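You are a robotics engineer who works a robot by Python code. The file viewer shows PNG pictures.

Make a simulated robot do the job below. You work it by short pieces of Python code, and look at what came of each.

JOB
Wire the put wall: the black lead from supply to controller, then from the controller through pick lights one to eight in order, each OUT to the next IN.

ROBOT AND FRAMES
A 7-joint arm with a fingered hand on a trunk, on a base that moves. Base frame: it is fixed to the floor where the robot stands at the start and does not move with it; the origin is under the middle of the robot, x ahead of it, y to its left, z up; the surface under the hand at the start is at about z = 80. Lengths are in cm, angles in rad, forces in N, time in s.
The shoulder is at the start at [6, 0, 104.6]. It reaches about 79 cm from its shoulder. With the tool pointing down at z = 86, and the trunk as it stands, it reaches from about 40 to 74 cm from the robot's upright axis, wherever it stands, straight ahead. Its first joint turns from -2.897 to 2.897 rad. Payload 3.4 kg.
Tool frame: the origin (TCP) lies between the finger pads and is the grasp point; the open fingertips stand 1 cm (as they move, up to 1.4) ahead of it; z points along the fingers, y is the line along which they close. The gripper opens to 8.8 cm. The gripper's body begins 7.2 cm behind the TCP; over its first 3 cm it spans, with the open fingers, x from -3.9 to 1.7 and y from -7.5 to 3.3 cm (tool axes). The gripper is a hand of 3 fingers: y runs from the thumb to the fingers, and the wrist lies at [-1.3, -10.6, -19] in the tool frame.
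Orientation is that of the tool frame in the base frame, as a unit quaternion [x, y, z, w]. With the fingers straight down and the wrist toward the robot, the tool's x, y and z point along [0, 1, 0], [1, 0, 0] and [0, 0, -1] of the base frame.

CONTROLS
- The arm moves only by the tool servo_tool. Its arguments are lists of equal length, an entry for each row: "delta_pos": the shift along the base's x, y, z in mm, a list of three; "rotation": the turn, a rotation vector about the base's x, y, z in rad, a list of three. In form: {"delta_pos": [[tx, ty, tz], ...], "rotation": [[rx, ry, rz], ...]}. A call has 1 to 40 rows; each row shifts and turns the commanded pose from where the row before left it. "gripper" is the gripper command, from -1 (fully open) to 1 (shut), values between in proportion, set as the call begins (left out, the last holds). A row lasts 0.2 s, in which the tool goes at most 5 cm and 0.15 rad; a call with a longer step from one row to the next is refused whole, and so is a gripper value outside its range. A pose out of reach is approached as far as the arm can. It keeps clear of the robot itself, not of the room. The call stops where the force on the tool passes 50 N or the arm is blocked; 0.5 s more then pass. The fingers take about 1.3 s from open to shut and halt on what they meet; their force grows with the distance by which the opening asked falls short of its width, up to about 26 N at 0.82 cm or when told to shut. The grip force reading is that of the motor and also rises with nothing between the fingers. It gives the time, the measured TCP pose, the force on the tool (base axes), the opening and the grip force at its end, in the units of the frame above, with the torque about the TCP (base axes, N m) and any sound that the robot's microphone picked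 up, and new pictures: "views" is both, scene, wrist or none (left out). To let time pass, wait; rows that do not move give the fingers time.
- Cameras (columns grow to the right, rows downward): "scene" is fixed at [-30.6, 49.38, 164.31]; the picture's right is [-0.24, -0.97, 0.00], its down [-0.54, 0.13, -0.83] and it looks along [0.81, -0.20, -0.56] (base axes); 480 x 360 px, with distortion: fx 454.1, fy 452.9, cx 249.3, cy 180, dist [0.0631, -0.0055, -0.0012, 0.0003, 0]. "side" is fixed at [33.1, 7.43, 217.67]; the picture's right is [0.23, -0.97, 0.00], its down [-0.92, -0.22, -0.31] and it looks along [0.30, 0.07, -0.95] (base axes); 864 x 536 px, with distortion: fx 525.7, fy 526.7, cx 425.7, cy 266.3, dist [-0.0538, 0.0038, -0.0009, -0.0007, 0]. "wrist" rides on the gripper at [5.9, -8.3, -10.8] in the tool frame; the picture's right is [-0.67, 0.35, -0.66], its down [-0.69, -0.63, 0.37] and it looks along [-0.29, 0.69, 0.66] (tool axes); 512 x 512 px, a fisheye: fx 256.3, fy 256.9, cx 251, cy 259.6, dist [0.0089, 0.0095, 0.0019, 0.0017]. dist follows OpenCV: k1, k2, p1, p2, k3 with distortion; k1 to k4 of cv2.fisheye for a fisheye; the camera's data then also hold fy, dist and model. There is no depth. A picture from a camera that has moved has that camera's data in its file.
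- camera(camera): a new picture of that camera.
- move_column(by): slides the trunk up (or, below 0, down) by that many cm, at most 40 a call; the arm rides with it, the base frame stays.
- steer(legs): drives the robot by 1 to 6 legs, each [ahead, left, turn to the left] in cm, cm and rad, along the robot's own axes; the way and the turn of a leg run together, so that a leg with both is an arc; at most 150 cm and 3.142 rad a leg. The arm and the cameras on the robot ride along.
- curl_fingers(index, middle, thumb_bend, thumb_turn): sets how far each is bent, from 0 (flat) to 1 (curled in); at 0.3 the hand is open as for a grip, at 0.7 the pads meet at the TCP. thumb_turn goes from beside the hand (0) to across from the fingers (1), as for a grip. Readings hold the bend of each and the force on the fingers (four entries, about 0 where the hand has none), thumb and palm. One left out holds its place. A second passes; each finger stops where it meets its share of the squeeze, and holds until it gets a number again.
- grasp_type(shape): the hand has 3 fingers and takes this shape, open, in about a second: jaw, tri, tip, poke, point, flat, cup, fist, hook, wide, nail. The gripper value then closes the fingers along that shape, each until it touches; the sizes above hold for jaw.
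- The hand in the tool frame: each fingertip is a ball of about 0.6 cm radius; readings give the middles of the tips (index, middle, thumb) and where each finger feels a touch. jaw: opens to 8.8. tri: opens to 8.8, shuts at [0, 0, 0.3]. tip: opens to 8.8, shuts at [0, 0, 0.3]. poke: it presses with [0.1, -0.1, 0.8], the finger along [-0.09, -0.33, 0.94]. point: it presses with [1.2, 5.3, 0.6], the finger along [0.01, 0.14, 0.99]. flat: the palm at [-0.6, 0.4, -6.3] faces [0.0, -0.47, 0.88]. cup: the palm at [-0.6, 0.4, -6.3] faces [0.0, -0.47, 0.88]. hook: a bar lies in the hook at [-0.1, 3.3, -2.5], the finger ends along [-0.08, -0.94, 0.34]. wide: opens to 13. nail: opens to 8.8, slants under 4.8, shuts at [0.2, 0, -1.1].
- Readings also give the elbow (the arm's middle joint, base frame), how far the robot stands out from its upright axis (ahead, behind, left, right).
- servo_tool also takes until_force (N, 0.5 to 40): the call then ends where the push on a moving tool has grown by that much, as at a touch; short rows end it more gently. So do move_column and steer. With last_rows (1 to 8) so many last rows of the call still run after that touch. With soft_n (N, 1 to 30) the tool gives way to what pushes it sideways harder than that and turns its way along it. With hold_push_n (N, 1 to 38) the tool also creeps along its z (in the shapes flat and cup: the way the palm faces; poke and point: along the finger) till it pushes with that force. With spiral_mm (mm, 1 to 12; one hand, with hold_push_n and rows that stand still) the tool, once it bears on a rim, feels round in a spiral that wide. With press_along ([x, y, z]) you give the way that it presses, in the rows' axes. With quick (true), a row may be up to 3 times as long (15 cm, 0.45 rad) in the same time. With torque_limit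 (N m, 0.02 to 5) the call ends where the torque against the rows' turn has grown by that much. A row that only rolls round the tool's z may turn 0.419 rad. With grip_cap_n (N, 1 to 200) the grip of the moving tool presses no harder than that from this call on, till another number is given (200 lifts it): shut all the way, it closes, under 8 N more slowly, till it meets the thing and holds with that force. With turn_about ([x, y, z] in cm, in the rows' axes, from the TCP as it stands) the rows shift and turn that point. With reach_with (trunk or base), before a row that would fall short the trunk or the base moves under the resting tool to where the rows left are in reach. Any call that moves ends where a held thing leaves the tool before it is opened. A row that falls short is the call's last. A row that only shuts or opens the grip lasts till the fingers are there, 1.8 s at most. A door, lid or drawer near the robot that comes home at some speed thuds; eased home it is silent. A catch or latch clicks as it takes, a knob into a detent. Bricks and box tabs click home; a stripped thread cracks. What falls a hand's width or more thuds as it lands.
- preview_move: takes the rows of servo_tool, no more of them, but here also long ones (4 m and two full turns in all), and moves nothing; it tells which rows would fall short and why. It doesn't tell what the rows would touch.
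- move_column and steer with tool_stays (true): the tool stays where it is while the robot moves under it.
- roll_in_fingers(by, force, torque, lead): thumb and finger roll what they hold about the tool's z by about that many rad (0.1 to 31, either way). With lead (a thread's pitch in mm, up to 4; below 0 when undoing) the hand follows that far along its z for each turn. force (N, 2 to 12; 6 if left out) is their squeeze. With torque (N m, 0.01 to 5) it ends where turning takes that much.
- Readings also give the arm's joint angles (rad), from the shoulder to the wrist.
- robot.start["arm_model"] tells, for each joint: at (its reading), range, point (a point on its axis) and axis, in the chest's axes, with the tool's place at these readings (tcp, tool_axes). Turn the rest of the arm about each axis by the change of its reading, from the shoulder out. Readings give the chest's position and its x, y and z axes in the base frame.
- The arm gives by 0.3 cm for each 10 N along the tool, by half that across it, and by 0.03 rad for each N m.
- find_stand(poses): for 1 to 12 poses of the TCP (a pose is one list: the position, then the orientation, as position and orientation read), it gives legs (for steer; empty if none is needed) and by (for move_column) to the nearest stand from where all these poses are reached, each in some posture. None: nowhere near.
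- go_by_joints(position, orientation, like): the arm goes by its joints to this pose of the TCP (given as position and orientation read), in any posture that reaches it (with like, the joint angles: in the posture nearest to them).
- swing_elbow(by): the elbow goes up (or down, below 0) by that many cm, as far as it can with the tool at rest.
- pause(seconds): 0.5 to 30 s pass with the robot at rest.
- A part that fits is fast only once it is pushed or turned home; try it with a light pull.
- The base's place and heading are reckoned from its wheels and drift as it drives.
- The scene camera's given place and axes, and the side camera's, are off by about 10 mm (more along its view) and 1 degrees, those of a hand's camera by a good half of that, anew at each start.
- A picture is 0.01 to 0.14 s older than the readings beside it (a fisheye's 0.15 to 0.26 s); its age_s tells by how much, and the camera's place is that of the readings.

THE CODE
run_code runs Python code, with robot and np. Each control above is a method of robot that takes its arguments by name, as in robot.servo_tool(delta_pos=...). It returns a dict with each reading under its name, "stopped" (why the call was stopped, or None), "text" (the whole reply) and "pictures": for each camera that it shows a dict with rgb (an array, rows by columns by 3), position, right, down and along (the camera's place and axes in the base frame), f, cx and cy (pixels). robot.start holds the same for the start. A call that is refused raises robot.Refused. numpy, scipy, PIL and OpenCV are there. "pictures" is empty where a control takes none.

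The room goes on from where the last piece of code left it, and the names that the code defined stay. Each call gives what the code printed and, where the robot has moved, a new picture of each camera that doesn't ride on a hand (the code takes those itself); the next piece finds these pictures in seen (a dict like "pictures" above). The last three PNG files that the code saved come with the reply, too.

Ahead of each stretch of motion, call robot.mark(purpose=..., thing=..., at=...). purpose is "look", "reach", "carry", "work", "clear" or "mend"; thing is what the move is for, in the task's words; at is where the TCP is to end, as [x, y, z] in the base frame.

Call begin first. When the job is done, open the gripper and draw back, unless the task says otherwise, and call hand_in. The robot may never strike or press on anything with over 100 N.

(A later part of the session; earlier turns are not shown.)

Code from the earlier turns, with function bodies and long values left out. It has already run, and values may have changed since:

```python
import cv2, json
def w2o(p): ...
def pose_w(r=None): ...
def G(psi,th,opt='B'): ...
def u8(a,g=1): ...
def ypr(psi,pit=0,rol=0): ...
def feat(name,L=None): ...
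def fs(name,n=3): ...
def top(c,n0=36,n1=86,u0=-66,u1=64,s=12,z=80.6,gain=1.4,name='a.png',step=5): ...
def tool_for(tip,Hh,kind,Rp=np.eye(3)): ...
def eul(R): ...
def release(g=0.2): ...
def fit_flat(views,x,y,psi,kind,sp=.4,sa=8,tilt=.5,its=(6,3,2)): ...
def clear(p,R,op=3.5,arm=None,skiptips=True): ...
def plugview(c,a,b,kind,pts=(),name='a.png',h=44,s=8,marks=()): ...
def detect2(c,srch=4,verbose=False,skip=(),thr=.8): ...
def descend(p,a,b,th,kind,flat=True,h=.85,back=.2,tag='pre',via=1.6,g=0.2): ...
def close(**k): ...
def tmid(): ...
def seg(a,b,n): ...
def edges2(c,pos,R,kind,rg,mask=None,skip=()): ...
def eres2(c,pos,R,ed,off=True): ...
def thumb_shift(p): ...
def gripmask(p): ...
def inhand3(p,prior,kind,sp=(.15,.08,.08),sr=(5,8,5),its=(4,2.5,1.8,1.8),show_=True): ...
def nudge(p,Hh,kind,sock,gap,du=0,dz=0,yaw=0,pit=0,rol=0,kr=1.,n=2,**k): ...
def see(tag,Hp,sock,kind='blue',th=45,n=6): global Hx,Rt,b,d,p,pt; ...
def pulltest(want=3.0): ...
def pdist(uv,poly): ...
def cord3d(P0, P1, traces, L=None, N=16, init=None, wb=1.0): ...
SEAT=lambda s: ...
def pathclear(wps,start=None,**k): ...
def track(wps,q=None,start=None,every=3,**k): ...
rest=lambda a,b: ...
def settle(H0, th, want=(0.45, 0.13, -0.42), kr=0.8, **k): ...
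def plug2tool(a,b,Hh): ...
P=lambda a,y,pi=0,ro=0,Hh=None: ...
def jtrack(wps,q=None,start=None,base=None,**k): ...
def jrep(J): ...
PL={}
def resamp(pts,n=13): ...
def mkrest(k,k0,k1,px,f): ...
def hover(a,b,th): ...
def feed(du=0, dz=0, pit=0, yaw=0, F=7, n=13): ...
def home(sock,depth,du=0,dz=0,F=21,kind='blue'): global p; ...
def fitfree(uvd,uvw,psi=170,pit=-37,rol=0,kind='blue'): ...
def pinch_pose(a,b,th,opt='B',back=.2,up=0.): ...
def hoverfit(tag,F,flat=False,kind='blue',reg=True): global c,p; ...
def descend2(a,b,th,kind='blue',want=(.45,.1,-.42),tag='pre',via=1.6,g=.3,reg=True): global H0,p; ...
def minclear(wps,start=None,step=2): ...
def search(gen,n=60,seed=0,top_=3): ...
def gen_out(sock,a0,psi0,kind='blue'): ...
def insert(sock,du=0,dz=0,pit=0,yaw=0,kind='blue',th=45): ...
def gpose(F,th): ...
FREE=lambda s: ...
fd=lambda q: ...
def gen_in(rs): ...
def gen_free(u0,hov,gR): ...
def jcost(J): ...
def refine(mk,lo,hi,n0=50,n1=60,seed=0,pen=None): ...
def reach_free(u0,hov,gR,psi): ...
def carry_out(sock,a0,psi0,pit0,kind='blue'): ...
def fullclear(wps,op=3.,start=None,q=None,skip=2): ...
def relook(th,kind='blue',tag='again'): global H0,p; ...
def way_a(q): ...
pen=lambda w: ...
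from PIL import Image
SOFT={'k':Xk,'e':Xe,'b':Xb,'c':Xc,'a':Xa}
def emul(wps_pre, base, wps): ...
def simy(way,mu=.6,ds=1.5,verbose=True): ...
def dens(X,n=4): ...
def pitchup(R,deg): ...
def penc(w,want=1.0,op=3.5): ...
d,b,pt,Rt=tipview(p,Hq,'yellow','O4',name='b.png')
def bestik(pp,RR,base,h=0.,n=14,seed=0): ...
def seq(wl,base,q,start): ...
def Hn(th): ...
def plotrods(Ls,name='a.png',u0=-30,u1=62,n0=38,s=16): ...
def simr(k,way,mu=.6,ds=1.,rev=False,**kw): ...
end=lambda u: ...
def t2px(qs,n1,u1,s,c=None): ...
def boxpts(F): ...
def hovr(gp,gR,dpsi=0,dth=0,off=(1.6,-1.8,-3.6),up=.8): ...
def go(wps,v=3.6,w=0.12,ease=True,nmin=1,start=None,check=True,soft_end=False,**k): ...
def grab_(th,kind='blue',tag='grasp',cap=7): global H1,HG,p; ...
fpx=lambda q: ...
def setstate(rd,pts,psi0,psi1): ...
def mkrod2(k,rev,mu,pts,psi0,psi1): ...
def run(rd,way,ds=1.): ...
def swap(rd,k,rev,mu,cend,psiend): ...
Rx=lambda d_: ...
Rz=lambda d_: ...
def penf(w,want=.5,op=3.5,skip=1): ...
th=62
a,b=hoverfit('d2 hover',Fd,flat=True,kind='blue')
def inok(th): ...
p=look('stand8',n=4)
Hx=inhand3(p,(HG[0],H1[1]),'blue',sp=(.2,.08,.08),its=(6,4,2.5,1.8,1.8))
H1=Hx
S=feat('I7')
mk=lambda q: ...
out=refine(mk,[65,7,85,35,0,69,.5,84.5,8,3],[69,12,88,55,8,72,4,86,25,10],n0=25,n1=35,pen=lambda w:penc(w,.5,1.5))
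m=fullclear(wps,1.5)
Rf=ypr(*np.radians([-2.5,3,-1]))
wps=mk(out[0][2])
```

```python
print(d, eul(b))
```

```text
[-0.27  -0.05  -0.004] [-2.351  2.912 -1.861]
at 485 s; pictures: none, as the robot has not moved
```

```python
robot.mark(purpose="work", thing="press blue lead's plug into pick light seven IN", at=[float(v) for v in w2o(feat('I7')-np.array([1.7,0,-.3]))])
ok=insert('I7',du=-.05-d[1],dz=-.04-d[2],pit=-1.0,yaw=-0.6,kind='blue',th=th); print(ok)
```

```text
t 488.2 stop stopped in row 14: the force on the tool changed by as much as was asked; the commanded pose now lies on the row's line, as far along as the tool got W [78.62  1.11 85.6 ] F [-4.4 -0.3 -0.5] open 1.18 10.1 q [ 0.23  0.96  0.31  1.57  1.08 -0.96  0.45] chest 104.53
    {'touch': [[0.0, 0.69, 0.31], None, [-0.07, -0.88, 0.25]], "joints allow a turn about the tool's z of": [4.014, -6.283], 'stopped in row 14': "the force on the tool changed by as much as was asked; the commanded pose now lies on the row's line, as far along as the tool got"}
stand 8 [ 0.199 -0.229  0.972] change [ 0.    -0.013 -0.02 ] sd [0.001 0.053 0.106] cost 38.8
   I7 fed [ 0.058 -0.032  0.065  0.001 -0.001 -0.001] {'o3': 0.5, 'o6': 0.3, 'O6': 0.6, 'L7': 0.2, 'i7': 0.3, 'o7': 0.3, 'O7': 0.2, 'L8': 0.2, 'i8': 0.3, 'I8': 0.3}
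in hand: change [-0.12 -0.08  0.06] [-0.2 -0.4  3.6] sd [0.03 0.04 0.05] [1.4 0.8 1. ] {'ft': 6, 'nt': 2, 'nb': 0, 'Ft': 9, 'Fn': 5, 'Rf': 4, 'Rt': 5, 'Nf': 2, 'Nn': 4, 'NF': 0} rms 0.19 thumb (array([0., 2.]), 0.9809294939041138)
  plug in hand: centre [ 0.27  0.13 -0.27] ypr [ 5.7  6.  -2.3]
tip - socket [0.66 0.   0.06] plug ypr [ 0.7  2.4 -2.6] | tool seen - read [-0.01  0.09 -0.09]
[[-0.03, 0.93, 0.34], [-0.67, -0.19, -4.97], [-0.09, -1.35, 0.16]] [9.4, 0.1, 0.1, 0.0, 9.5, 0.1]
t 491.4 stop stopped in row 12: the force on the tool changed by as much as was asked; the commanded pose now lies on the row's line, as far along as the tool got W [79.33  1.1  85.76] F [-6.7  0.6  2.6] open 0.92 25.8 q [ 0.22  0.98  0.32  1.53  1.1  -0.95  0.42] chest 104.51
    {'touch': [[0.08, 0.67, 0.32], None, [-0.14, -0.8, 0.26]], "joints allow a turn about the tool's z of": [4.014, -6.283], 'heard': 'snap', 'stopped in row 12': "the force on the tool changed by as much as was asked; the commanded pose now lies on the row's line, as far along as the tool got"}
t 492.4 stop None W [79.13  1.05 85.54] F [ 5.2 -0.2  2.1] open 0.88 26.2 q [ 0.22  0.97  0.31  1.55  1.08 -0.95  0.44] chest 104.47
    {'mean force': [4.19, 0.78, 2.12], 'touch': [[0.1, 0.67, 0.3], None, [-0.08, -0.81, 0.2]], "joints allow a turn about the tool's z of": [4.014, -6.283]}
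PULL 0.61 [ 4.3 -0.1  2.1] None
stand 8 [ 0.199 -0.235  0.954] change [ 0.    -0.006 -0.017] sd [0.001 0.047 0.097] cost 46.8
   I7 home [ 0.045 -0.023 -0.007 -0.001 -0.002 -0.001] {'o3': 0.7, 'o6': 0.4, 'O6': 0.5, 'L7': 0.2, 'i7': 0.4, 'o7': 0.2, 'O7': 0.6, 'L8': 0.3, 'i8': 0.5, 'I8': 0.4}
True
at 492 s; pictures: scene, side, b.png, a.png
```

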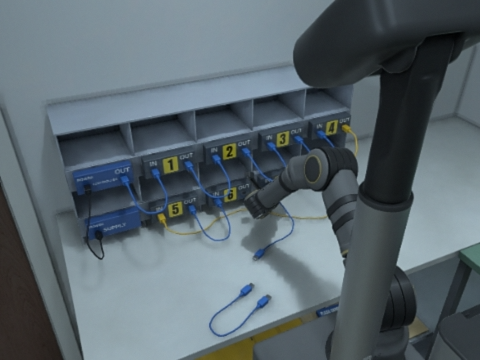

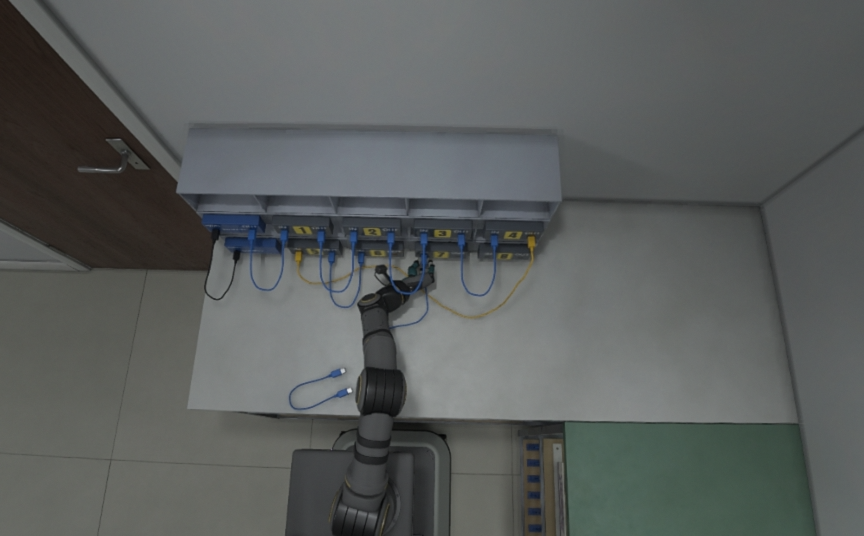

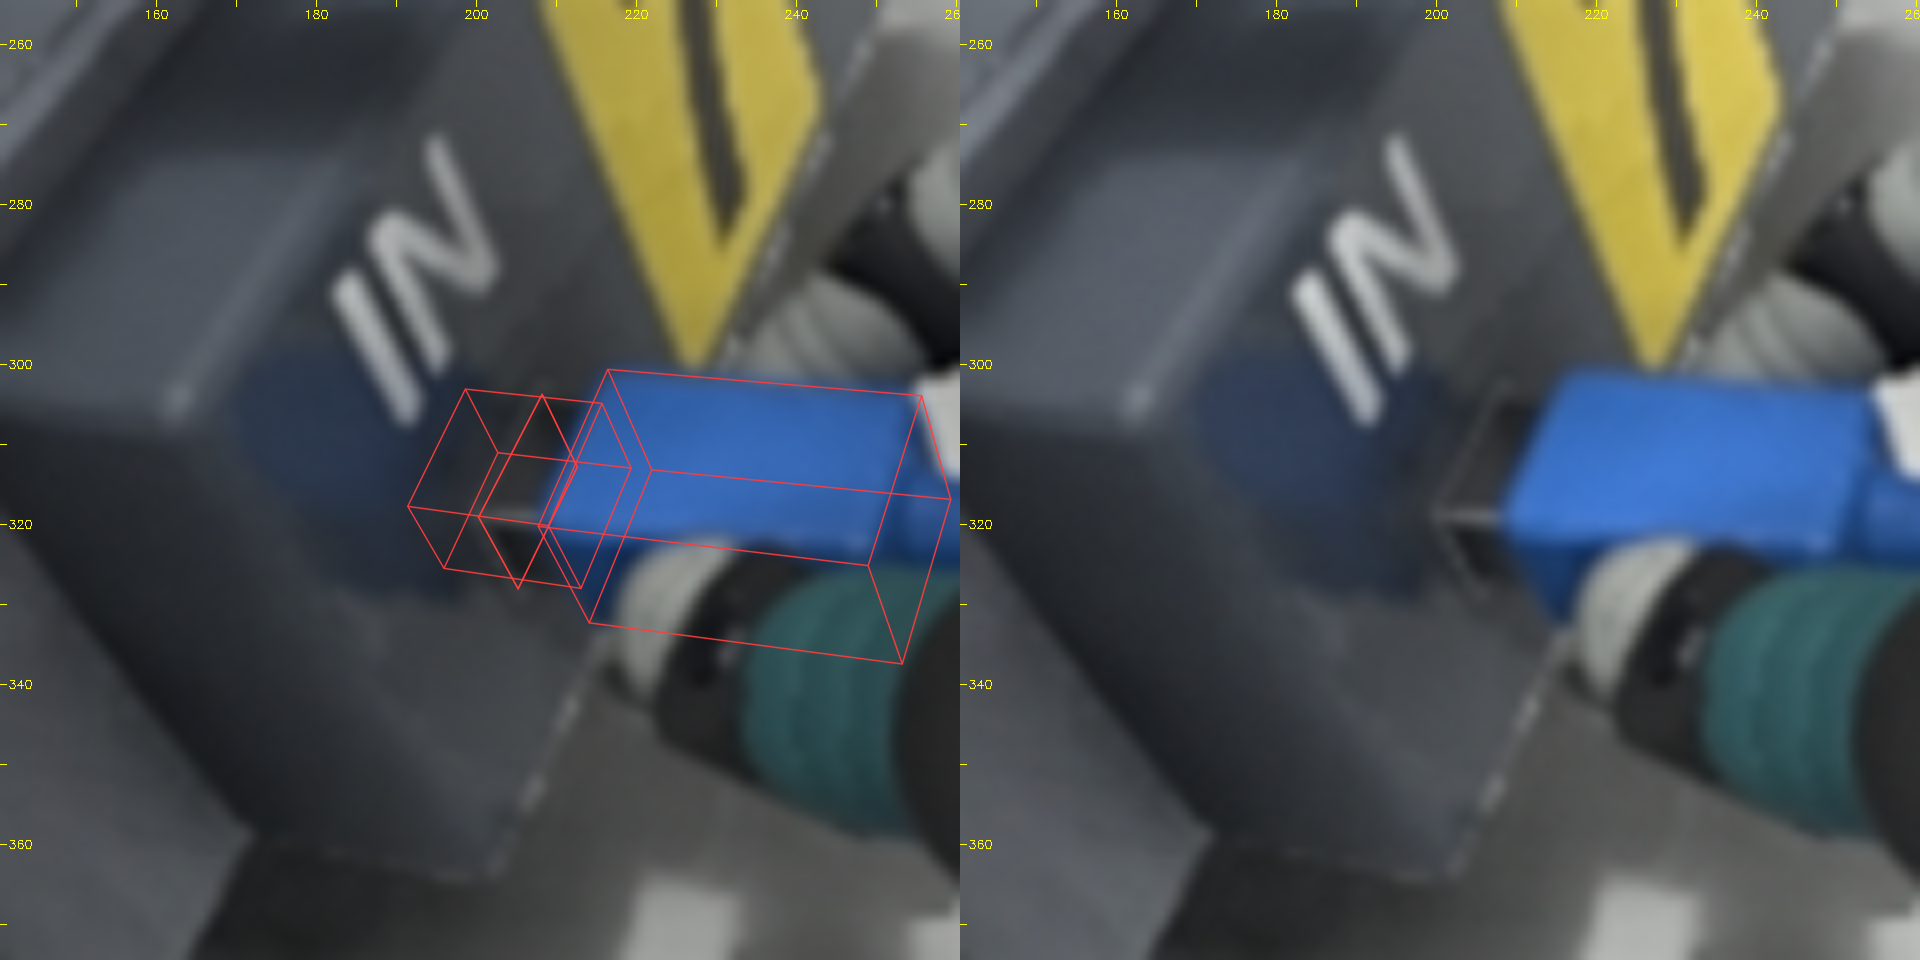

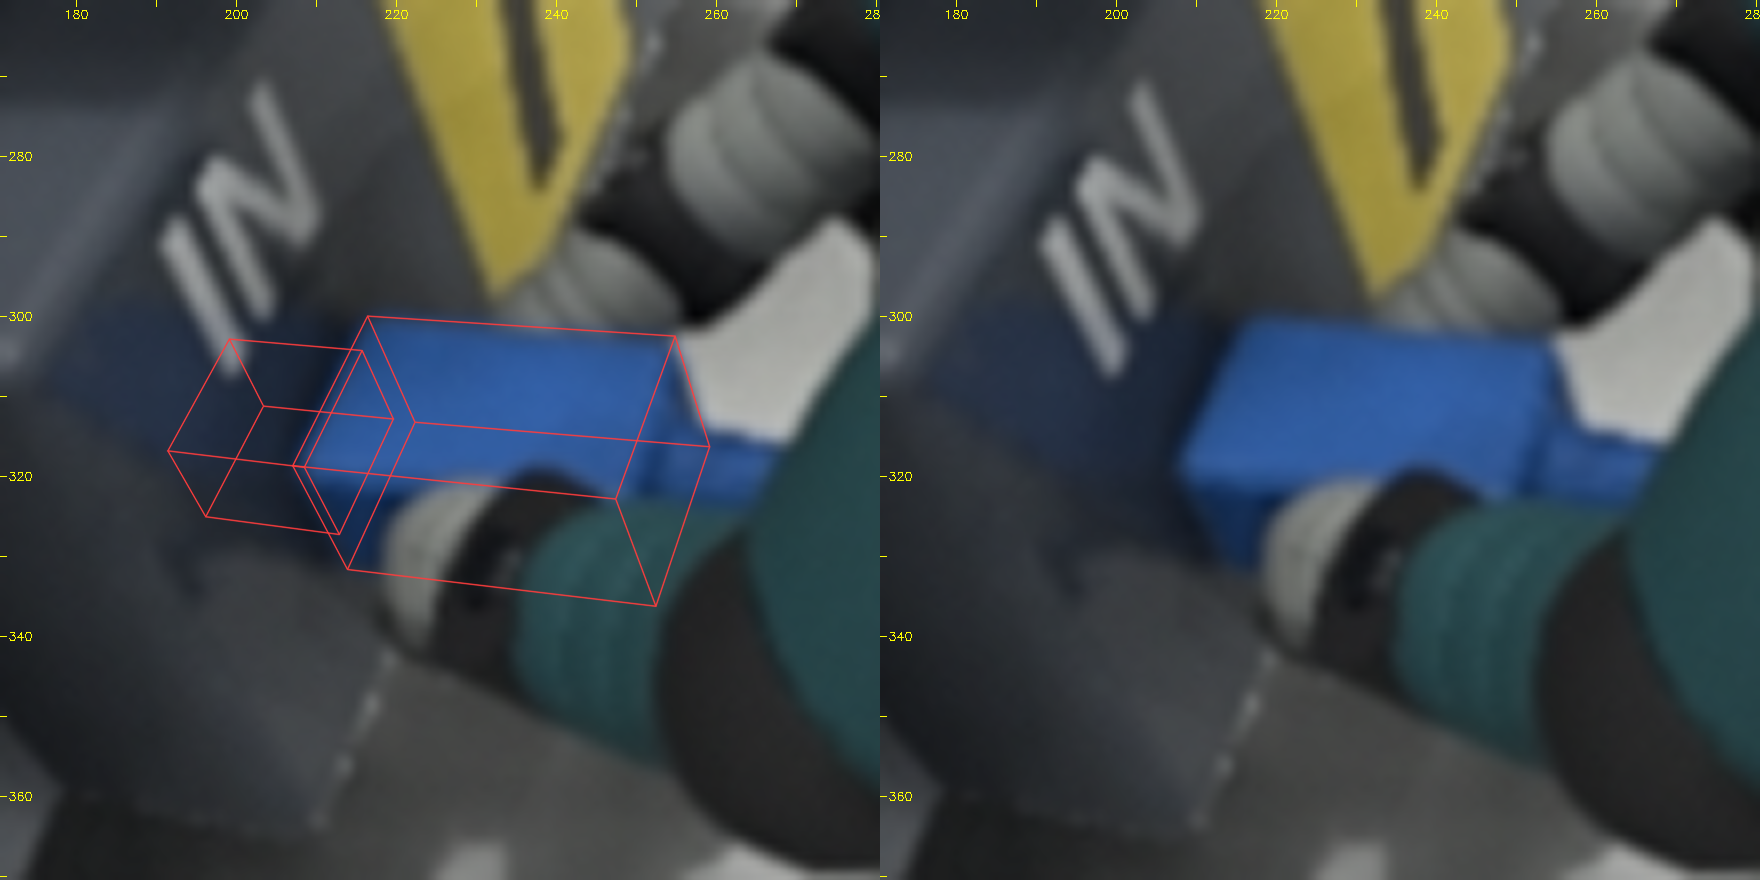

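```python
cS=fs('scene',4); cD=fs('side',4)
i1=top(cS,36,84,-20,44,s=14,name=None); i2=top(cD,36,84,-20,44,s=14,name=None)
Image.fromarray(np.hstack([i1,i2])).save('a.png')
Image.fromarray(cv2.resize(u8(cS['flt'][225:285,225:305],1.6),None,fx=12,fy=12,interpolation=cv2.INTER_CUBIC)).save('b.png')
```

```text
at 492 s; pictures: a.png, b.png
```

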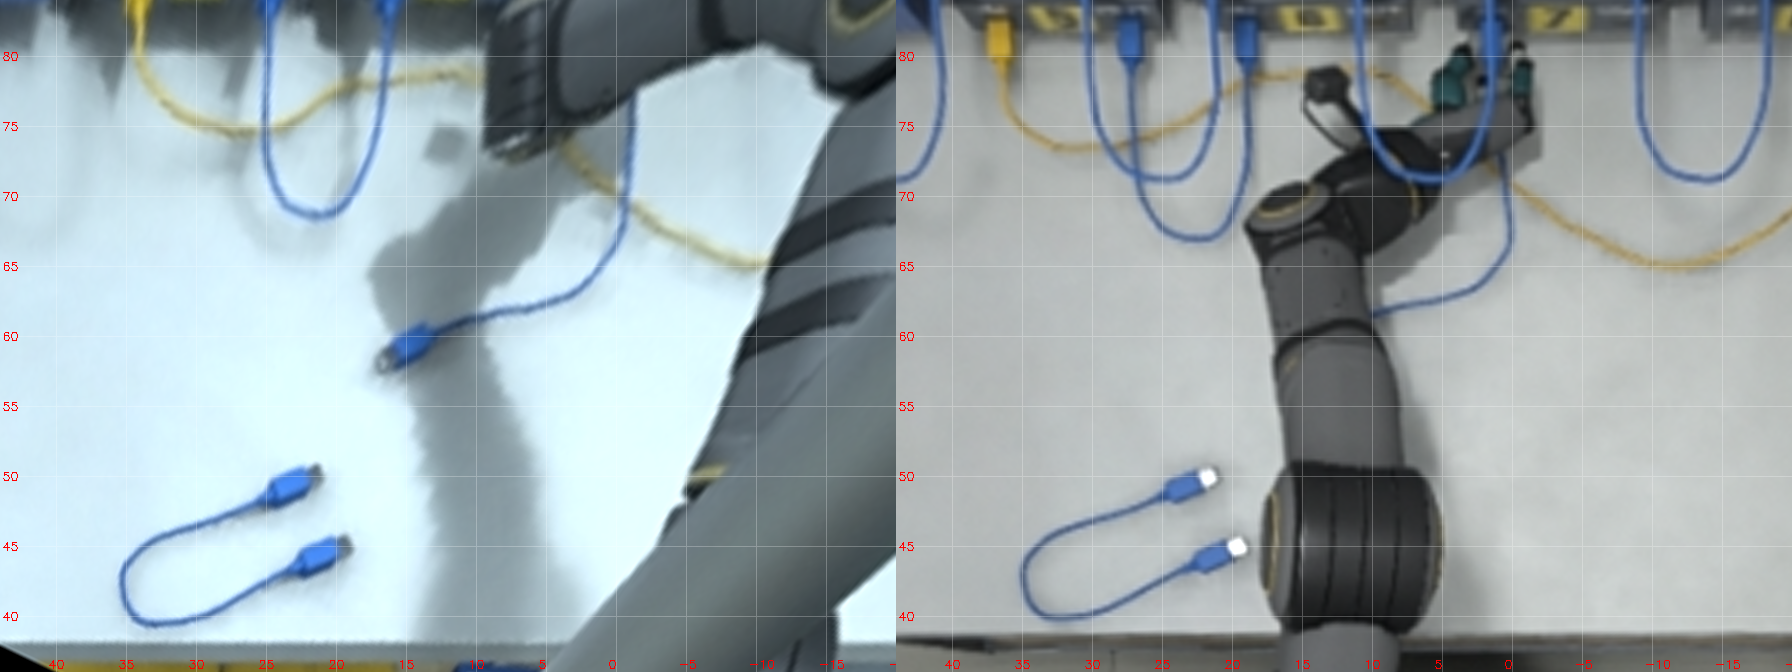

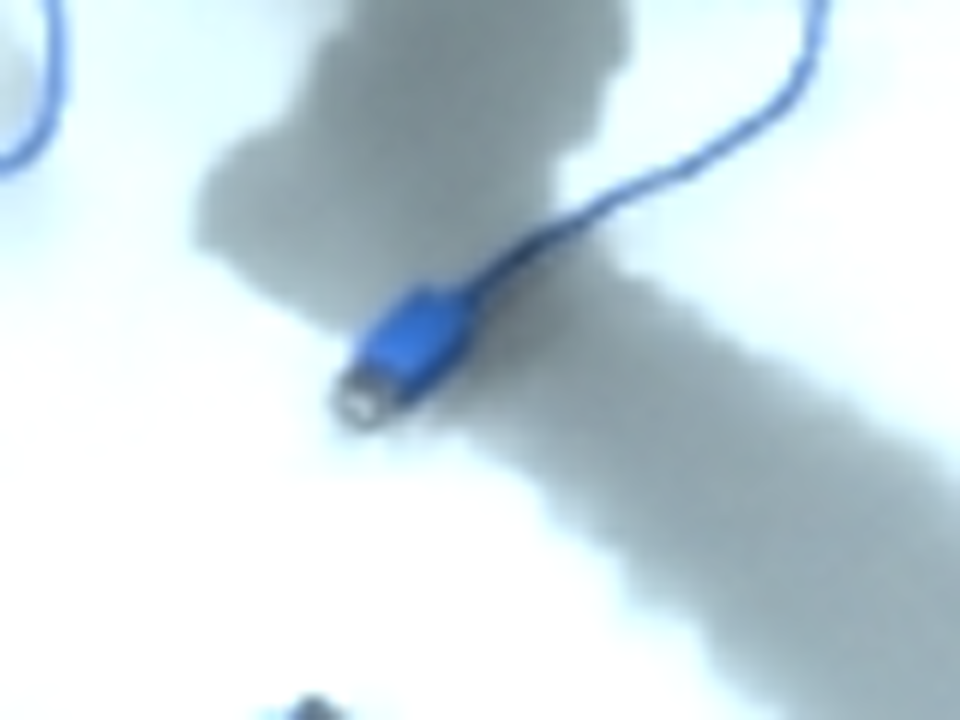

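```python
res=fit_flat([(cS,None)],59.3,14.7,120,'blue')
aF,bF=res[0],res[1]; print(aF.round(2),eul(bF).round(1),res[4].round(2),res[5])
plugview(cS,aF,bF,'blue',(), 'a.png',h=20,s=16)
for k_ in ['g1','g2']:
    r_=fit_flat([(cS,None)],PL[k_][0][0],PL[k_][0][1],eul(PL[k_][1])[0],'blue'); print(k_,r_[0].round(2),eul(r_[1]).round(1),'stored',PL[k_][0].round(2),eul(PL[k_][1]).round(1))
F=(aF,bF)
p0,R0=pose_w(); gp,gR=gpose(F,th); hov=hovr(gp,gR,-6,0,(1.5,-1.8,-3.4),.7)
print(p0.round(2),gp.round(2),hov[0].round(2))
```

```text
[59.05 14.9  80.67] [118.9  -0.    0. ] [0.09 0.05 0.06 0.5  0.5  2.64] 0.5694674504772752
g1 [49.04 23.41 80.68] [-68.3  -0.    0. ] stored [49.15 23.36 80.68] [-68.5  -0.   -0.2]
g2 [44.08 21.32 80.68] [-68.2  -0.    0. ] stored [44.19 21.26 80.68] [-65.6  -0.   -0.2]
[79.14  1.04 85.54] [59.35 14.56 81.09] [58.59 11.74 84.71]
at 492 s; pictures: a.png
```

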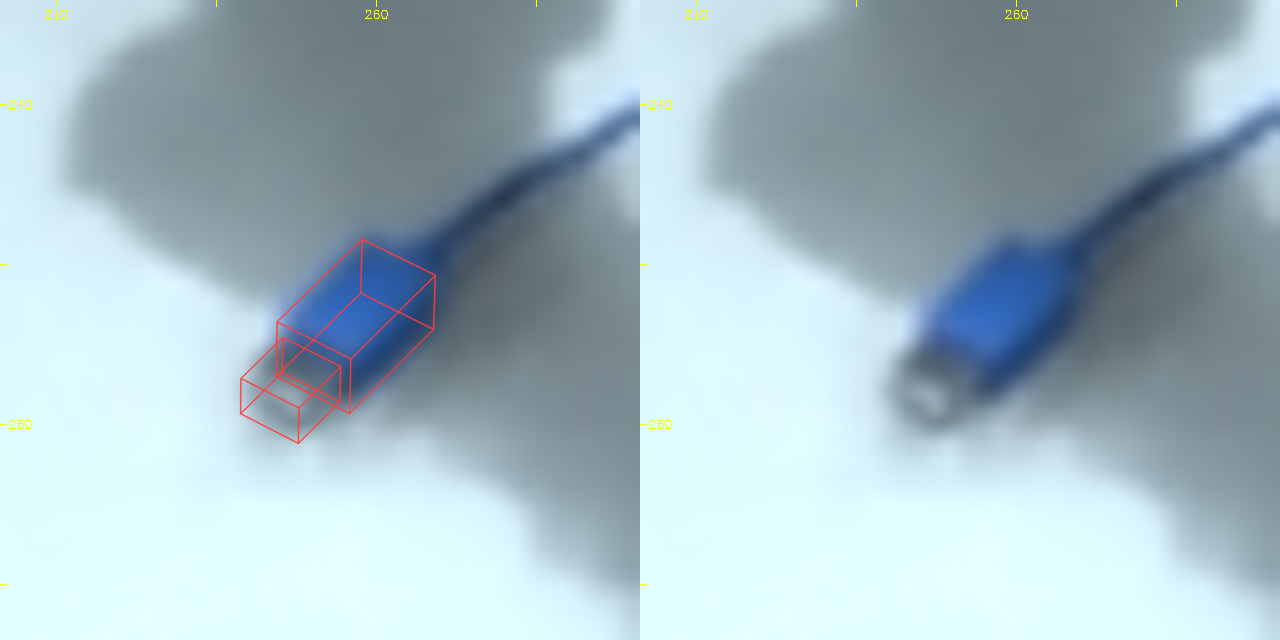

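```python
F=(np.array([59.15,14.85,80.68]),ypr(np.radians(120.)))
gp,gR=gpose(F,th); hov=hovr(gp,gR,-6,0,(1.5,-1.8,-3.4),.7)
mk=lambda q:[(p0+[-2.6,.1,q[0]],Rx(-3)@pitchup(R0,9)),(p0+[-8.5,q[1],q[2]],Rz(q[3])@Rx(-5)@pitchup(R0,q[4])),([q[5],q[6],q[7]],G(q[8],q[9])),hov,(gp,gR)]
lo=[.3,-.5,.3,0,10,60,3,85.5,45,52]; hi=[.8,2.5,2.2,18,15,66,9,88,80,70]
out=refine(mk,lo,hi,pen=lambda w:penc(w[:-1],1.))
wps=out[0][1]; print(fullclear(wps,3.5))
```

```text
5.17 [ 1.  2.  1. 18. 13. 66.  7. 86. 70. 70.]
n 23 len 3.99 vmax 0.19 lim 0.38 err 0.01 q [ 0.36  1.09 -0.09  1.49 -1.91 -1.42  1.79] elbow z min 9.0
    {'hard': 1.9, 'c': 0.7}
5.19 [ 1.  2.  1. 18. 12. 65.  7. 86. 67. 70.]
n 23 len 4.01 vmax 0.19 lim 0.36 err 0.0 q [ 0.36  1.09 -0.09  1.49 -1.91 -1.42  1.79] elbow z min 9.0
    {'hard': 1.9, 'c': 0.6}
{'hard': ((0.7, 6, 't'), 23), 'c': ((0.7, 22), 2)}
at 492 s; pictures: none, as the robot has not moved
```

```python
robot.mark(purpose="clear", thing="blue lead's plug in pick light seven IN", at=[float(v) for v in w2o(wps[1][0])])
release(0.2)
robot.mark(purpose="reach", thing="blue lead's free plug", at=[float(v) for v in w2o(gp)])
go(wps[:-1],gripper=0.1,soft_end=True)
a,b=hoverfit('d1 hover',F,flat=True,kind='blue')
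```

```text
t 494.9 stop None W [79.13  1.05 85.58] F [ 0.9  0.8 -0.7] open 3.57 0.1 q [ 0.22  0.97  0.31  1.55  1.09 -0.95  0.44] chest 104.47
    {'mean force': [0.52, 0.38, 0.22], "joints allow a turn about the tool's z of": [4.014, -6.283]}
t 499.7 stop None W [58.59 11.68 84.64] F [ 0.5 -0.5  0.4] open 3.93 0.1 q [ 0.41  0.96 -0.12  1.63 -1.88 -1.42  1.8 ] chest 104.5
    {"joints allow a turn about the tool's z of": [1.047, -1.222]}
   err [-0.16  0.   -0.08] [-0.2   0.18  0.04]
stand 8 [ 0.201 -0.177  0.823] change [ 0.002  0.058 -0.131] sd [0.001 0.044 0.087] cost 58.3
   d1 hover [-0.082  0.128  0.022  0.    -0.    -0.004] {'i1': 0.2, 'o1': 0.3, 'i2': 0.5, 'i5': 0.2, 'o5': 0.2, 'L6': 0.2, 'i6': 0.2, 'o6': 0.2, 'O6': 0.3, 'i7': 0.2, 'pC': 0.1, 'oC': 0.3, 'pS': 0.2}
[59.3  14.65 80.63] [119.1   0.   -0. ] [-0.24 -0.03 -0.05 -0.   -0.01 -0.9 ] [0.03 0.04 0.05 0.49 0.49 1.03] 0.49 43
at 500 s; pictures: scene, side, a.png
```

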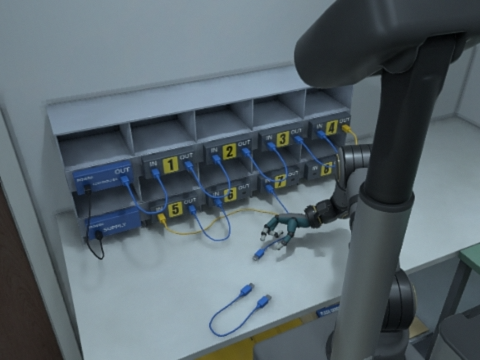

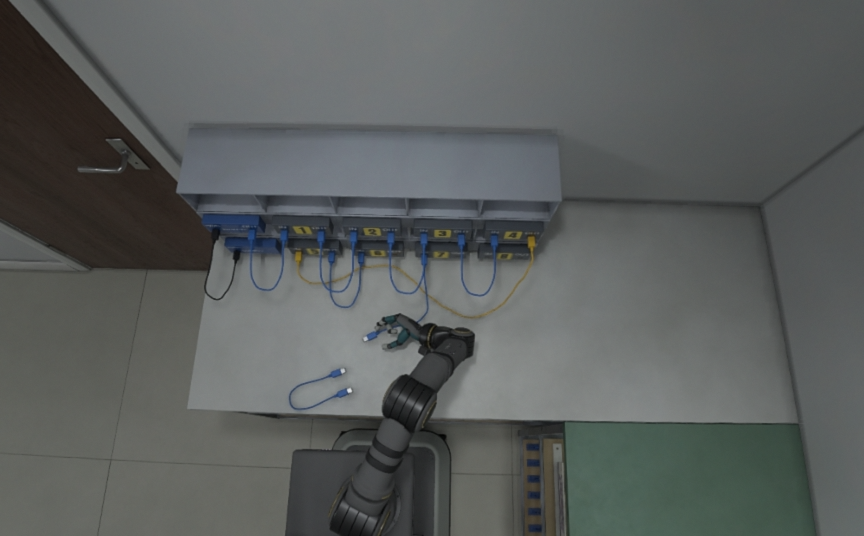

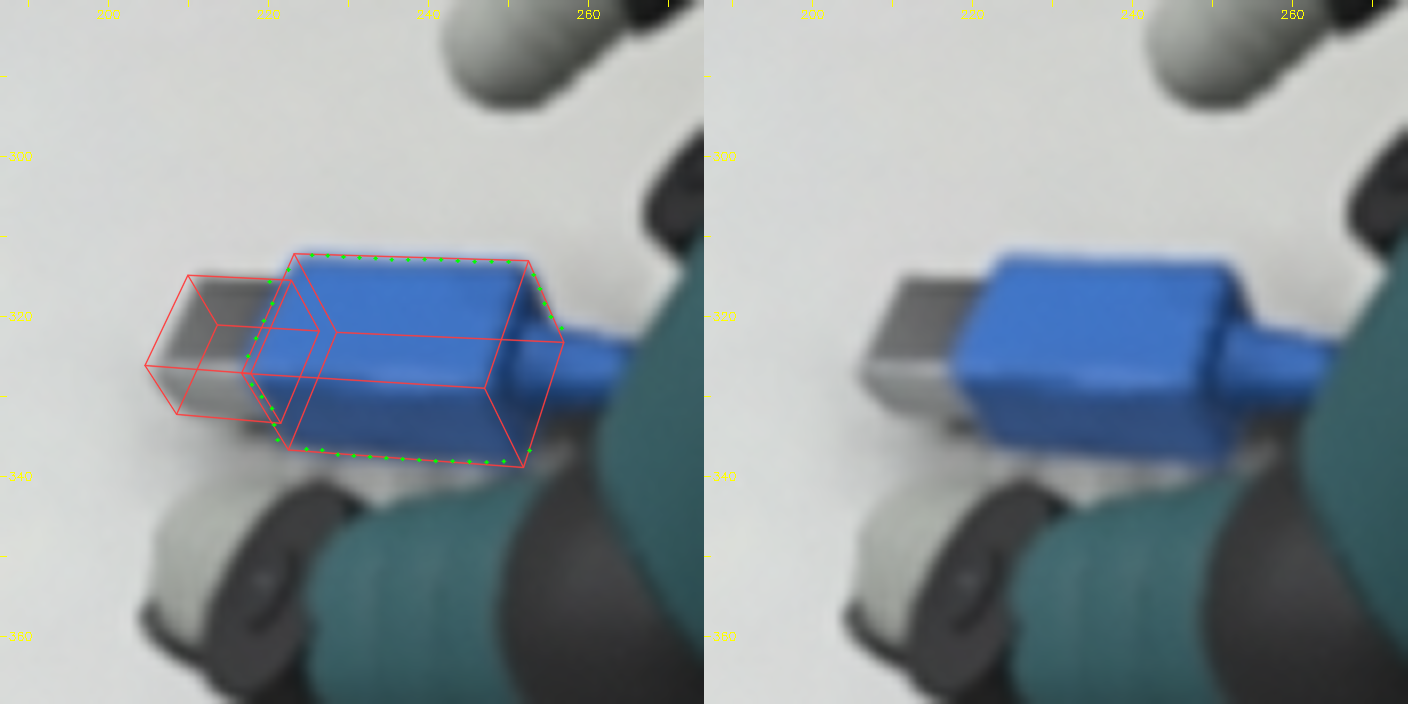

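```python
descend2(a,b,th,'blue',want=(.45,.12,-.33),g=.3,reg=False,tag='d1 pre')
print(inok(th))
```

```text
clear {'hard': (0.6, 6, 't')}
t 501.1 stop None W [59.64 14.3  81.02] F [-0.5  0.1 -0.6] open 2.9 0.0 q [ 0.36  1.1  -0.09  1.48 -1.9  -1.42  1.8 ] chest 104.5
    {"joints allow a turn about the tool's z of": [1.047, -1.047]}
   err [ 0.02 -0.02  0.06] [-0.17  0.23  0.07]
in hand: change [ 0.08  0.01 -0.19] [ 0.7  0.1 -0.3] sd [0.05 0.05 0.06] [0.8 0.7 0.7] {'ft': 13, 'nt': 12, 'nb': 0, 'Ft': 9, 'Fn': 5, 'Rf': 4, 'Rt': 7, 'Nf': 5, 'Nn': 4, 'NF': 5} rms 0.28 thumb (array([-6., 10.]), 0.9658371806144714)
  plug in hand: centre [ 0.56  0.09 -0.59] ypr [-0.4 -0.1  0.5]
[[0.06, 2.09, 0.31], [-0.63, -0.32, -4.01], [-0.02, -2.25, 0.27]] [0.1, 0.1, 0.0, 0.1, 0.0, 0.1]
True
at 501 s; pictures: scene, side, a.png
```

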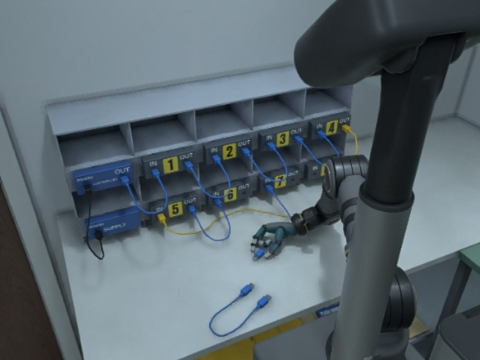

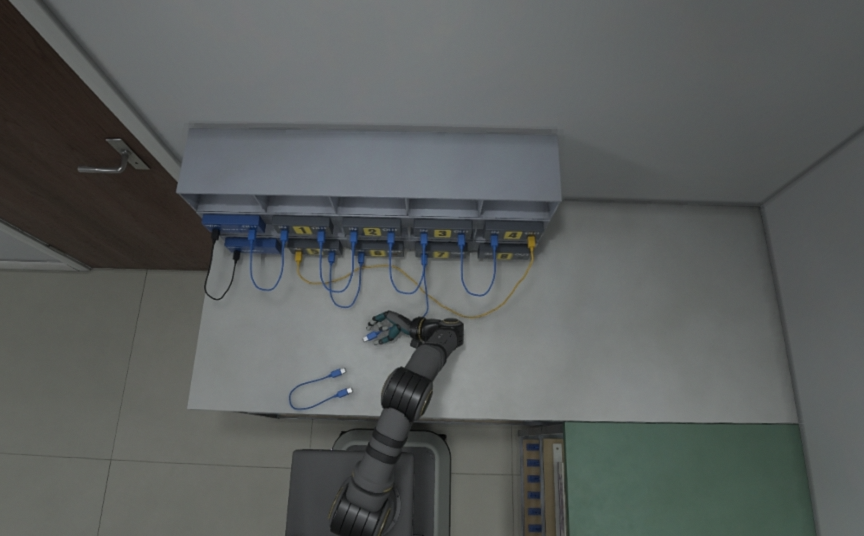

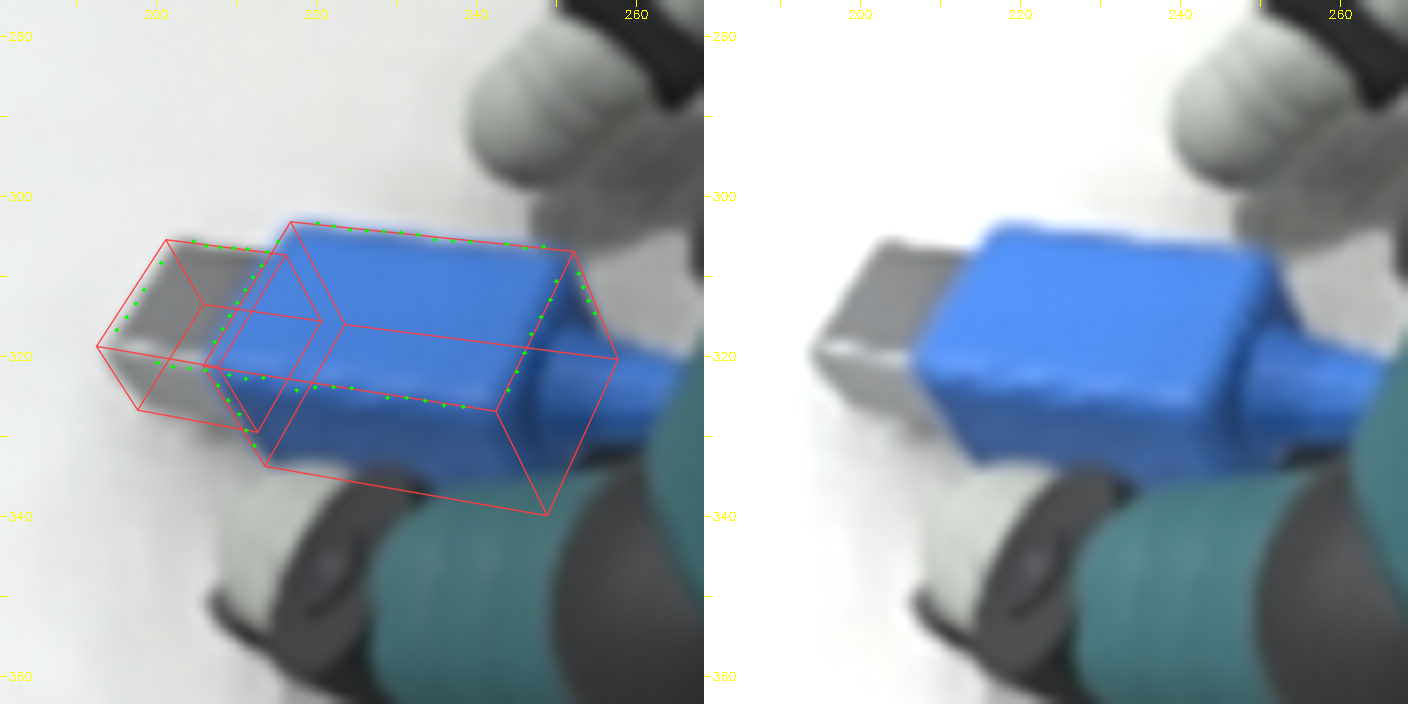

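```python
robot.mark(purpose="reach", thing="blue lead's free plug", at=[float(v) for v in w2o(pose_w()[0])])
grab_(th,'blue',tag='d1 grasp',cap=7)
```

```text
t 502.7 stop None W [59.64 14.29 81.01] F [0.8 0.6 0.5] open 1.2 7.6 q [ 0.36  1.1  -0.09  1.48 -1.9  -1.42  1.8 ] chest 104.5
    {'mean force': [0.01, -0.21, 0.27], 'touch': [[0.0, 0.8, 0.3], None, [0.02, -0.77, 0.15]], "joints allow a turn about the tool's z of": [1.047, -1.047]}
tips [[0.02, 1.09, 0.35], [-0.81, -0.33, -4.47], [-0.04, -1.33, 0.25]] forces [6.5, 0.0, 0.1, 0.0, 6.6, 0.0]
in hand: change [-0.18 -0.18  0.16] [-1.3 -0.3  1.1] sd [0.05 0.04 0.05] [1.2 0.7 1. ] {'ft': 5, 'nt': 3, 'nb': 0, 'Ft': 9, 'Fn': 3, 'Rf': 1, 'Rt': 6, 'Nf': 5, 'Nn': 6, 'NF': 3} rms 0.31 thumb (array([-1.25,  0.  ]), 0.994284451007843)
  plug in hand: centre [ 0.38 -0.07 -0.43] ypr [ 0.7  0.2 -0.8]
at 503 s; pictures: scene, side, b.png
```

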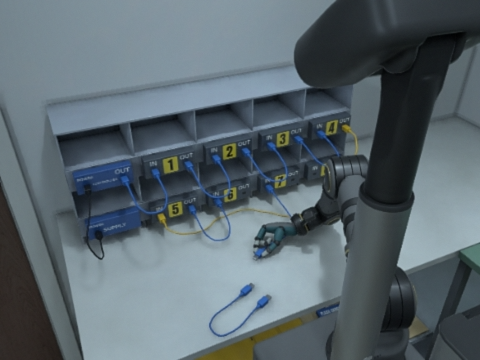

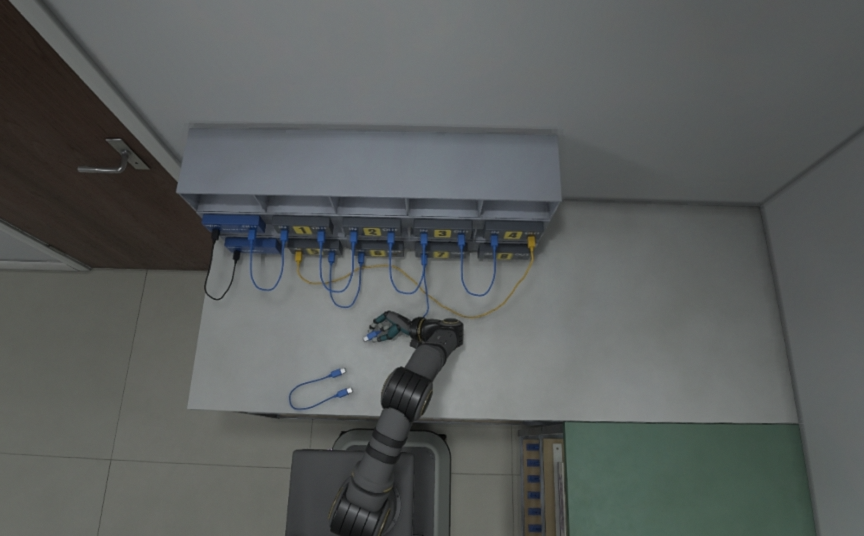

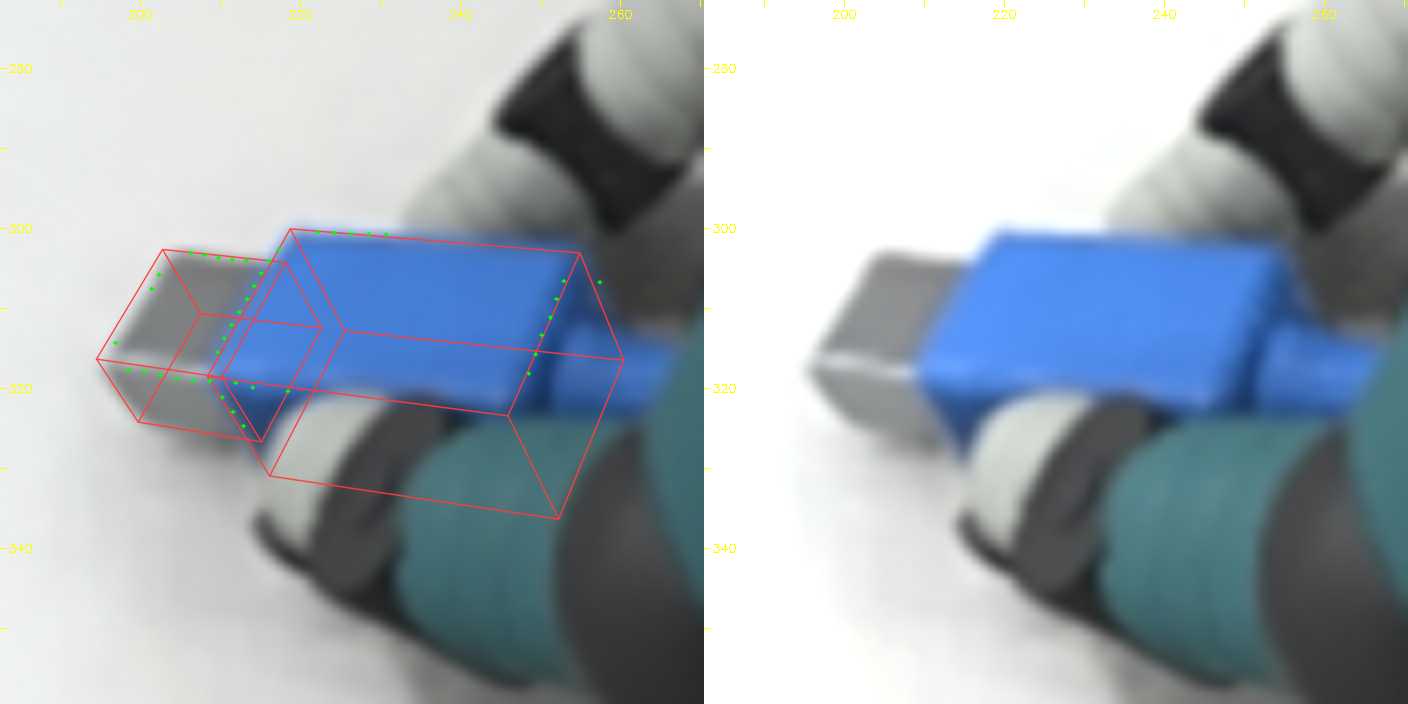

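```python
S=feat('O6'); pt,Rt=pose_w(); a0=pt+Rt@H1[0]; e0=eul(Rt@H1[1]); print(S,a0,e0)
def mkc(q):
    return [P(a0+[.6,-.6,3.],e0[0]-14,1),P([q[0],q[1],84.8],q[2],5),P([70.5,S[1]+q[3],84.9],q[4],9,-2),P([74.3,S[1]+.2,85.],2,7,-2),tool_for(S-[1.2,0,0],H1,'blue',ypr(*np.radians([-2,3,-2])))]
for q_ in [(65,S[1]+4.7,50,1.8,20),(64,S[1]+3.7,58,1.5,22),(64.5,S[1]+3,55,1.,20)]:
    w=mkc(q_); J=jtrack(w); jrep(J); print(q_,fullclear(w,1.3))
```

```text
[80.73   9.32  85.272] [59.512 14.648 80.582] [119.919   0.238  -0.596]
n 21 len 3.84 vmax 0.2 lim 0.26 err 0.0 q [ 0.09  0.98  0.37  1.68  1.02 -1.17  0.64] elbow z min 10.0
(65, np.float64(14.02), 50, 1.8, 20) {'hard': ((2.5, 7, 't'), 2), 'b': ((-0.6, 22), 20)}
n 21 len 3.82 vmax 0.19 lim 0.28 err 0.0 q [ 0.1   0.98  0.38  1.68  1.02 -1.18  0.64] elbow z min 10.0
(64, np.float64(13.02), 58, 1.5, 22) {'hard': ((2.5, 7, 't'), 2), 'b': ((-0.6, 22), 20)}
n 21 len 3.82 vmax 0.19 lim 0.28 err 0.0 q [ 0.1   0.98  0.37  1.68  1.02 -1.17  0.64] elbow z min 10.0
(64.5, np.float64(12.32), 55, 1.0, 20) {'hard': ((2.5, 7, 't'), 2), 'b': ((-0.6, 22), 20)}
at 503 s; pictures: none, as the robot has not moved
```

```python
print('I7 seat',clear(p0,R0,1.3))
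for sk in ['O5','I6','O6','I7','O7','I8']:
    o=[]
    for gap,pi_ in [(1.2,3),(0,3),(-1.2,0),(1.2,7),(0,6)]:
        t_=tool_for(feat(sk)-[gap,0,0],H1,'blue',ypr(*np.radians([-2,pi_,-2])))
        o.append({k_:v_ for k_,v_ in clear(*t_,1.3).items() if k_!='hard'})
    print(sk,o)
t_=w[-1]; print(t_[0]+t_[1]@np.array([5.9,-8.3,-10.8]))
print(SOFT['b'].round(1)[::2])
```

```text
I7 seat {'hard': (0.5, 11, '7'), 'c': (0.5, 22)}
O5 [{'e': (-0.2, 22), 'f': (0.1, 6)}, {'e': (0.2, 22), 'y': (2.0, 15), 'f': (-0.0, 6)}, {'e': (0.3, 22), 'f': (0.2, 6)}, {'e': (0.3, 22), 'y': (1.6, 14), 'f': (-0.2, 6)}, {'e': (0.6, 22), 'y': (1.6, 15), 'f': (-0.2, 6)}]
I6 [{'b': (0.8, 22), 'f': (0.1, 6)}, {'b': (0.8, 22), 'f': (-0.0, 6)}, {'b': (0.7, 22), 'f': (0.2, 6)}, {'b': (1.3, 22), 'f': (-0.2, 6)}, {'b': (1.2, 22), 'f': (-0.2, 6)}]
O6 [{'b': (-0.5, 22)}, {'b': (-0.0, 22)}, {'b': (0.2, 22)}, {'b': (-0.1, 22)}, {'b': (0.3, 22)}]
I7 [{'c': (0.8, 22)}, {'c': (0.8, 22)}, {'c': (0.7, 22)}, {'c': (1.3, 22)}, {'c': (1.2, 22)}]
O7 [{'c': (-0.5, 22)}, {'c': (-0.0, 22)}, {'c': (0.2, 22)}, {'c': (-0.1, 22)}, {'c': (0.3, 22)}]
I8 [{'a': (0.8, 22), 'y': (1.7, 17)}, {'a': (0.8, 22)}, {'a': (0.7, 22)}, {'a': (1.3, 22), 'y': (1.5, 17)}, {'a': (1.2, 22)}]
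[69.796 18.333 95.321]
[[ 78.1  26.3 100.3]
 [ 77.3  26.3 100.3]
 [ 76.4  26.3 100.3]
 [ 75.5  26.3 100.1]
 [ 74.6  26.2  99.9]
 [ 73.8  26.2  99.6]
 [ 73.   26.1  99.4]
 [ 72.1  26.   99.1]
 [ 71.3  26.   98.8]
 [ 70.5  25.8  98.4]
 [ 69.7  25.7  98.1]
 [ 68.9  25.4  97.8]
 [ 68.1  25.1  97.5]
 [ 67.5  24.5  97.3]
 [ 66.9  23.9  97.1]
 [ 66.7  23.   97. ]
 [ 66.5  22.2  96.9]
 [ 66.7  21.4  97.1]
 [ 66.9  20.5  97.2]
 [ 67.5  19.9  97.4]
 [ 68.1  19.3  97.7]
 [ 68.9  18.9  98. ]
 [ 69.6  18.6  98.3]
 [ 70.4  18.4  98.6]
 [ 71.2  18.2  98.9]
 [ 72.1  18.2  99.2]
 [ 72.9  18.2  99.5]
 [ 73.8  18.2  99.7]
 [ 74.6  18.2 100. ]
 [ 75.5  18.3 100.1]
 [ 76.4  18.3 100.3]
 [ 77.3  18.3 100.3]
 [ 78.1  18.3 100.3]]
at 503 s; pictures: none, as the robot has not moved
```

```python
wps=[P(a0+[.6,-.6,3.],e0[0]-14,1),P([64.3,S[1]+3.4,84.8],56,5),P([70.5,S[1]+1.2,84.9],21,10,-2),P([74.3,S[1]+.1,85.],2,9,-2),tool_for(S-[1.2,0,0],H1,'blue',ypr(*np.radians([-2,5,-2])))]
jrep(jtrack(wps)); print(fullclear(wps,1.3))
robot.mark(purpose="carry", thing="blue lead's free plug to pick light six OUT", at=[float(v) for v in w2o(wps[-1][0])])
go(wps,v=2.3,grip_cap_n=10.5,soft_end=True)
see('O6 front',H1,'O6','blue',th,n=4)
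```

```text
n 21 len 3.78 vmax 0.19 lim 0.28 err 0.0 q [ 0.11  1.    0.39  1.68  0.97 -1.21  0.68] elbow z min 10.0
{'hard': ((2.5, 7, 't'), 2), 'b': ((-0.3, 22), 21)}
t 507.6 stop None W [76.8   9.58 85.47] F [-0.3 -0.  -1. ] open 1.09 10.8 q [ 0.1   1.    0.38  1.68  0.98 -1.2   0.68] chest 104.5
    {'touch': [[0.01, 0.8, 0.31], None, [-0.05, -0.8, 0.12]], "joints allow a turn about the tool's z of": [3.665, -5.585]}
   err [0.16 0.08 0.02] [-0.14  0.04  0.04]
stand 8 [ 0.201 -0.178  0.773] change [ 0.    -0.001 -0.051] sd [0.001 0.045 0.091] cost 53.5
   O6 front [ 0.013  0.124 -0.067  0.001 -0.     0.003] {'i3': 0.3, 'i4': 0.6, 'L6': 0.2, 'i6': 0.4, 'o6': 0.3, 'O6': 0.8, 'i7': 0.3, 'o7': 0.2, 'O7': 0.3, 'L8': 0.1, 'i8': 0.3, 'I8': 0.2}
in hand: change [-0.12 -0.09  0.17] [-0.9 -3.1  1.9] sd [0.04 0.04 0.05] [1.1 0.7 1. ] {'ft': 5, 'nt': 4, 'nb': 0, 'Ft': 9, 'Fn': 4, 'Rf': 4, 'Rt': 6, 'Nf': 4, 'Nn': 5, 'NF': 2} rms 0.32 thumb (array([-0.5, -1.5]), 0.9894251227378845)
  plug in hand: centre [ 0.35 -0.07 -0.34] ypr [ 2.7  3.2 -1.8]
tip - socket [-1.27  0.27  0.21] plug ypr [ 0.3  8.  -3.3] | tool seen - read [-0.2   0.07 -0.03]
[[0.02, 1.09, 0.35], [-0.75, -0.21, -4.99], [0.0, -1.13, 0.25]] [9.9, 0.1, 0.0, 0.0, 9.9, 0.0]
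at 508 s; pictures: scene, side, a.png
```

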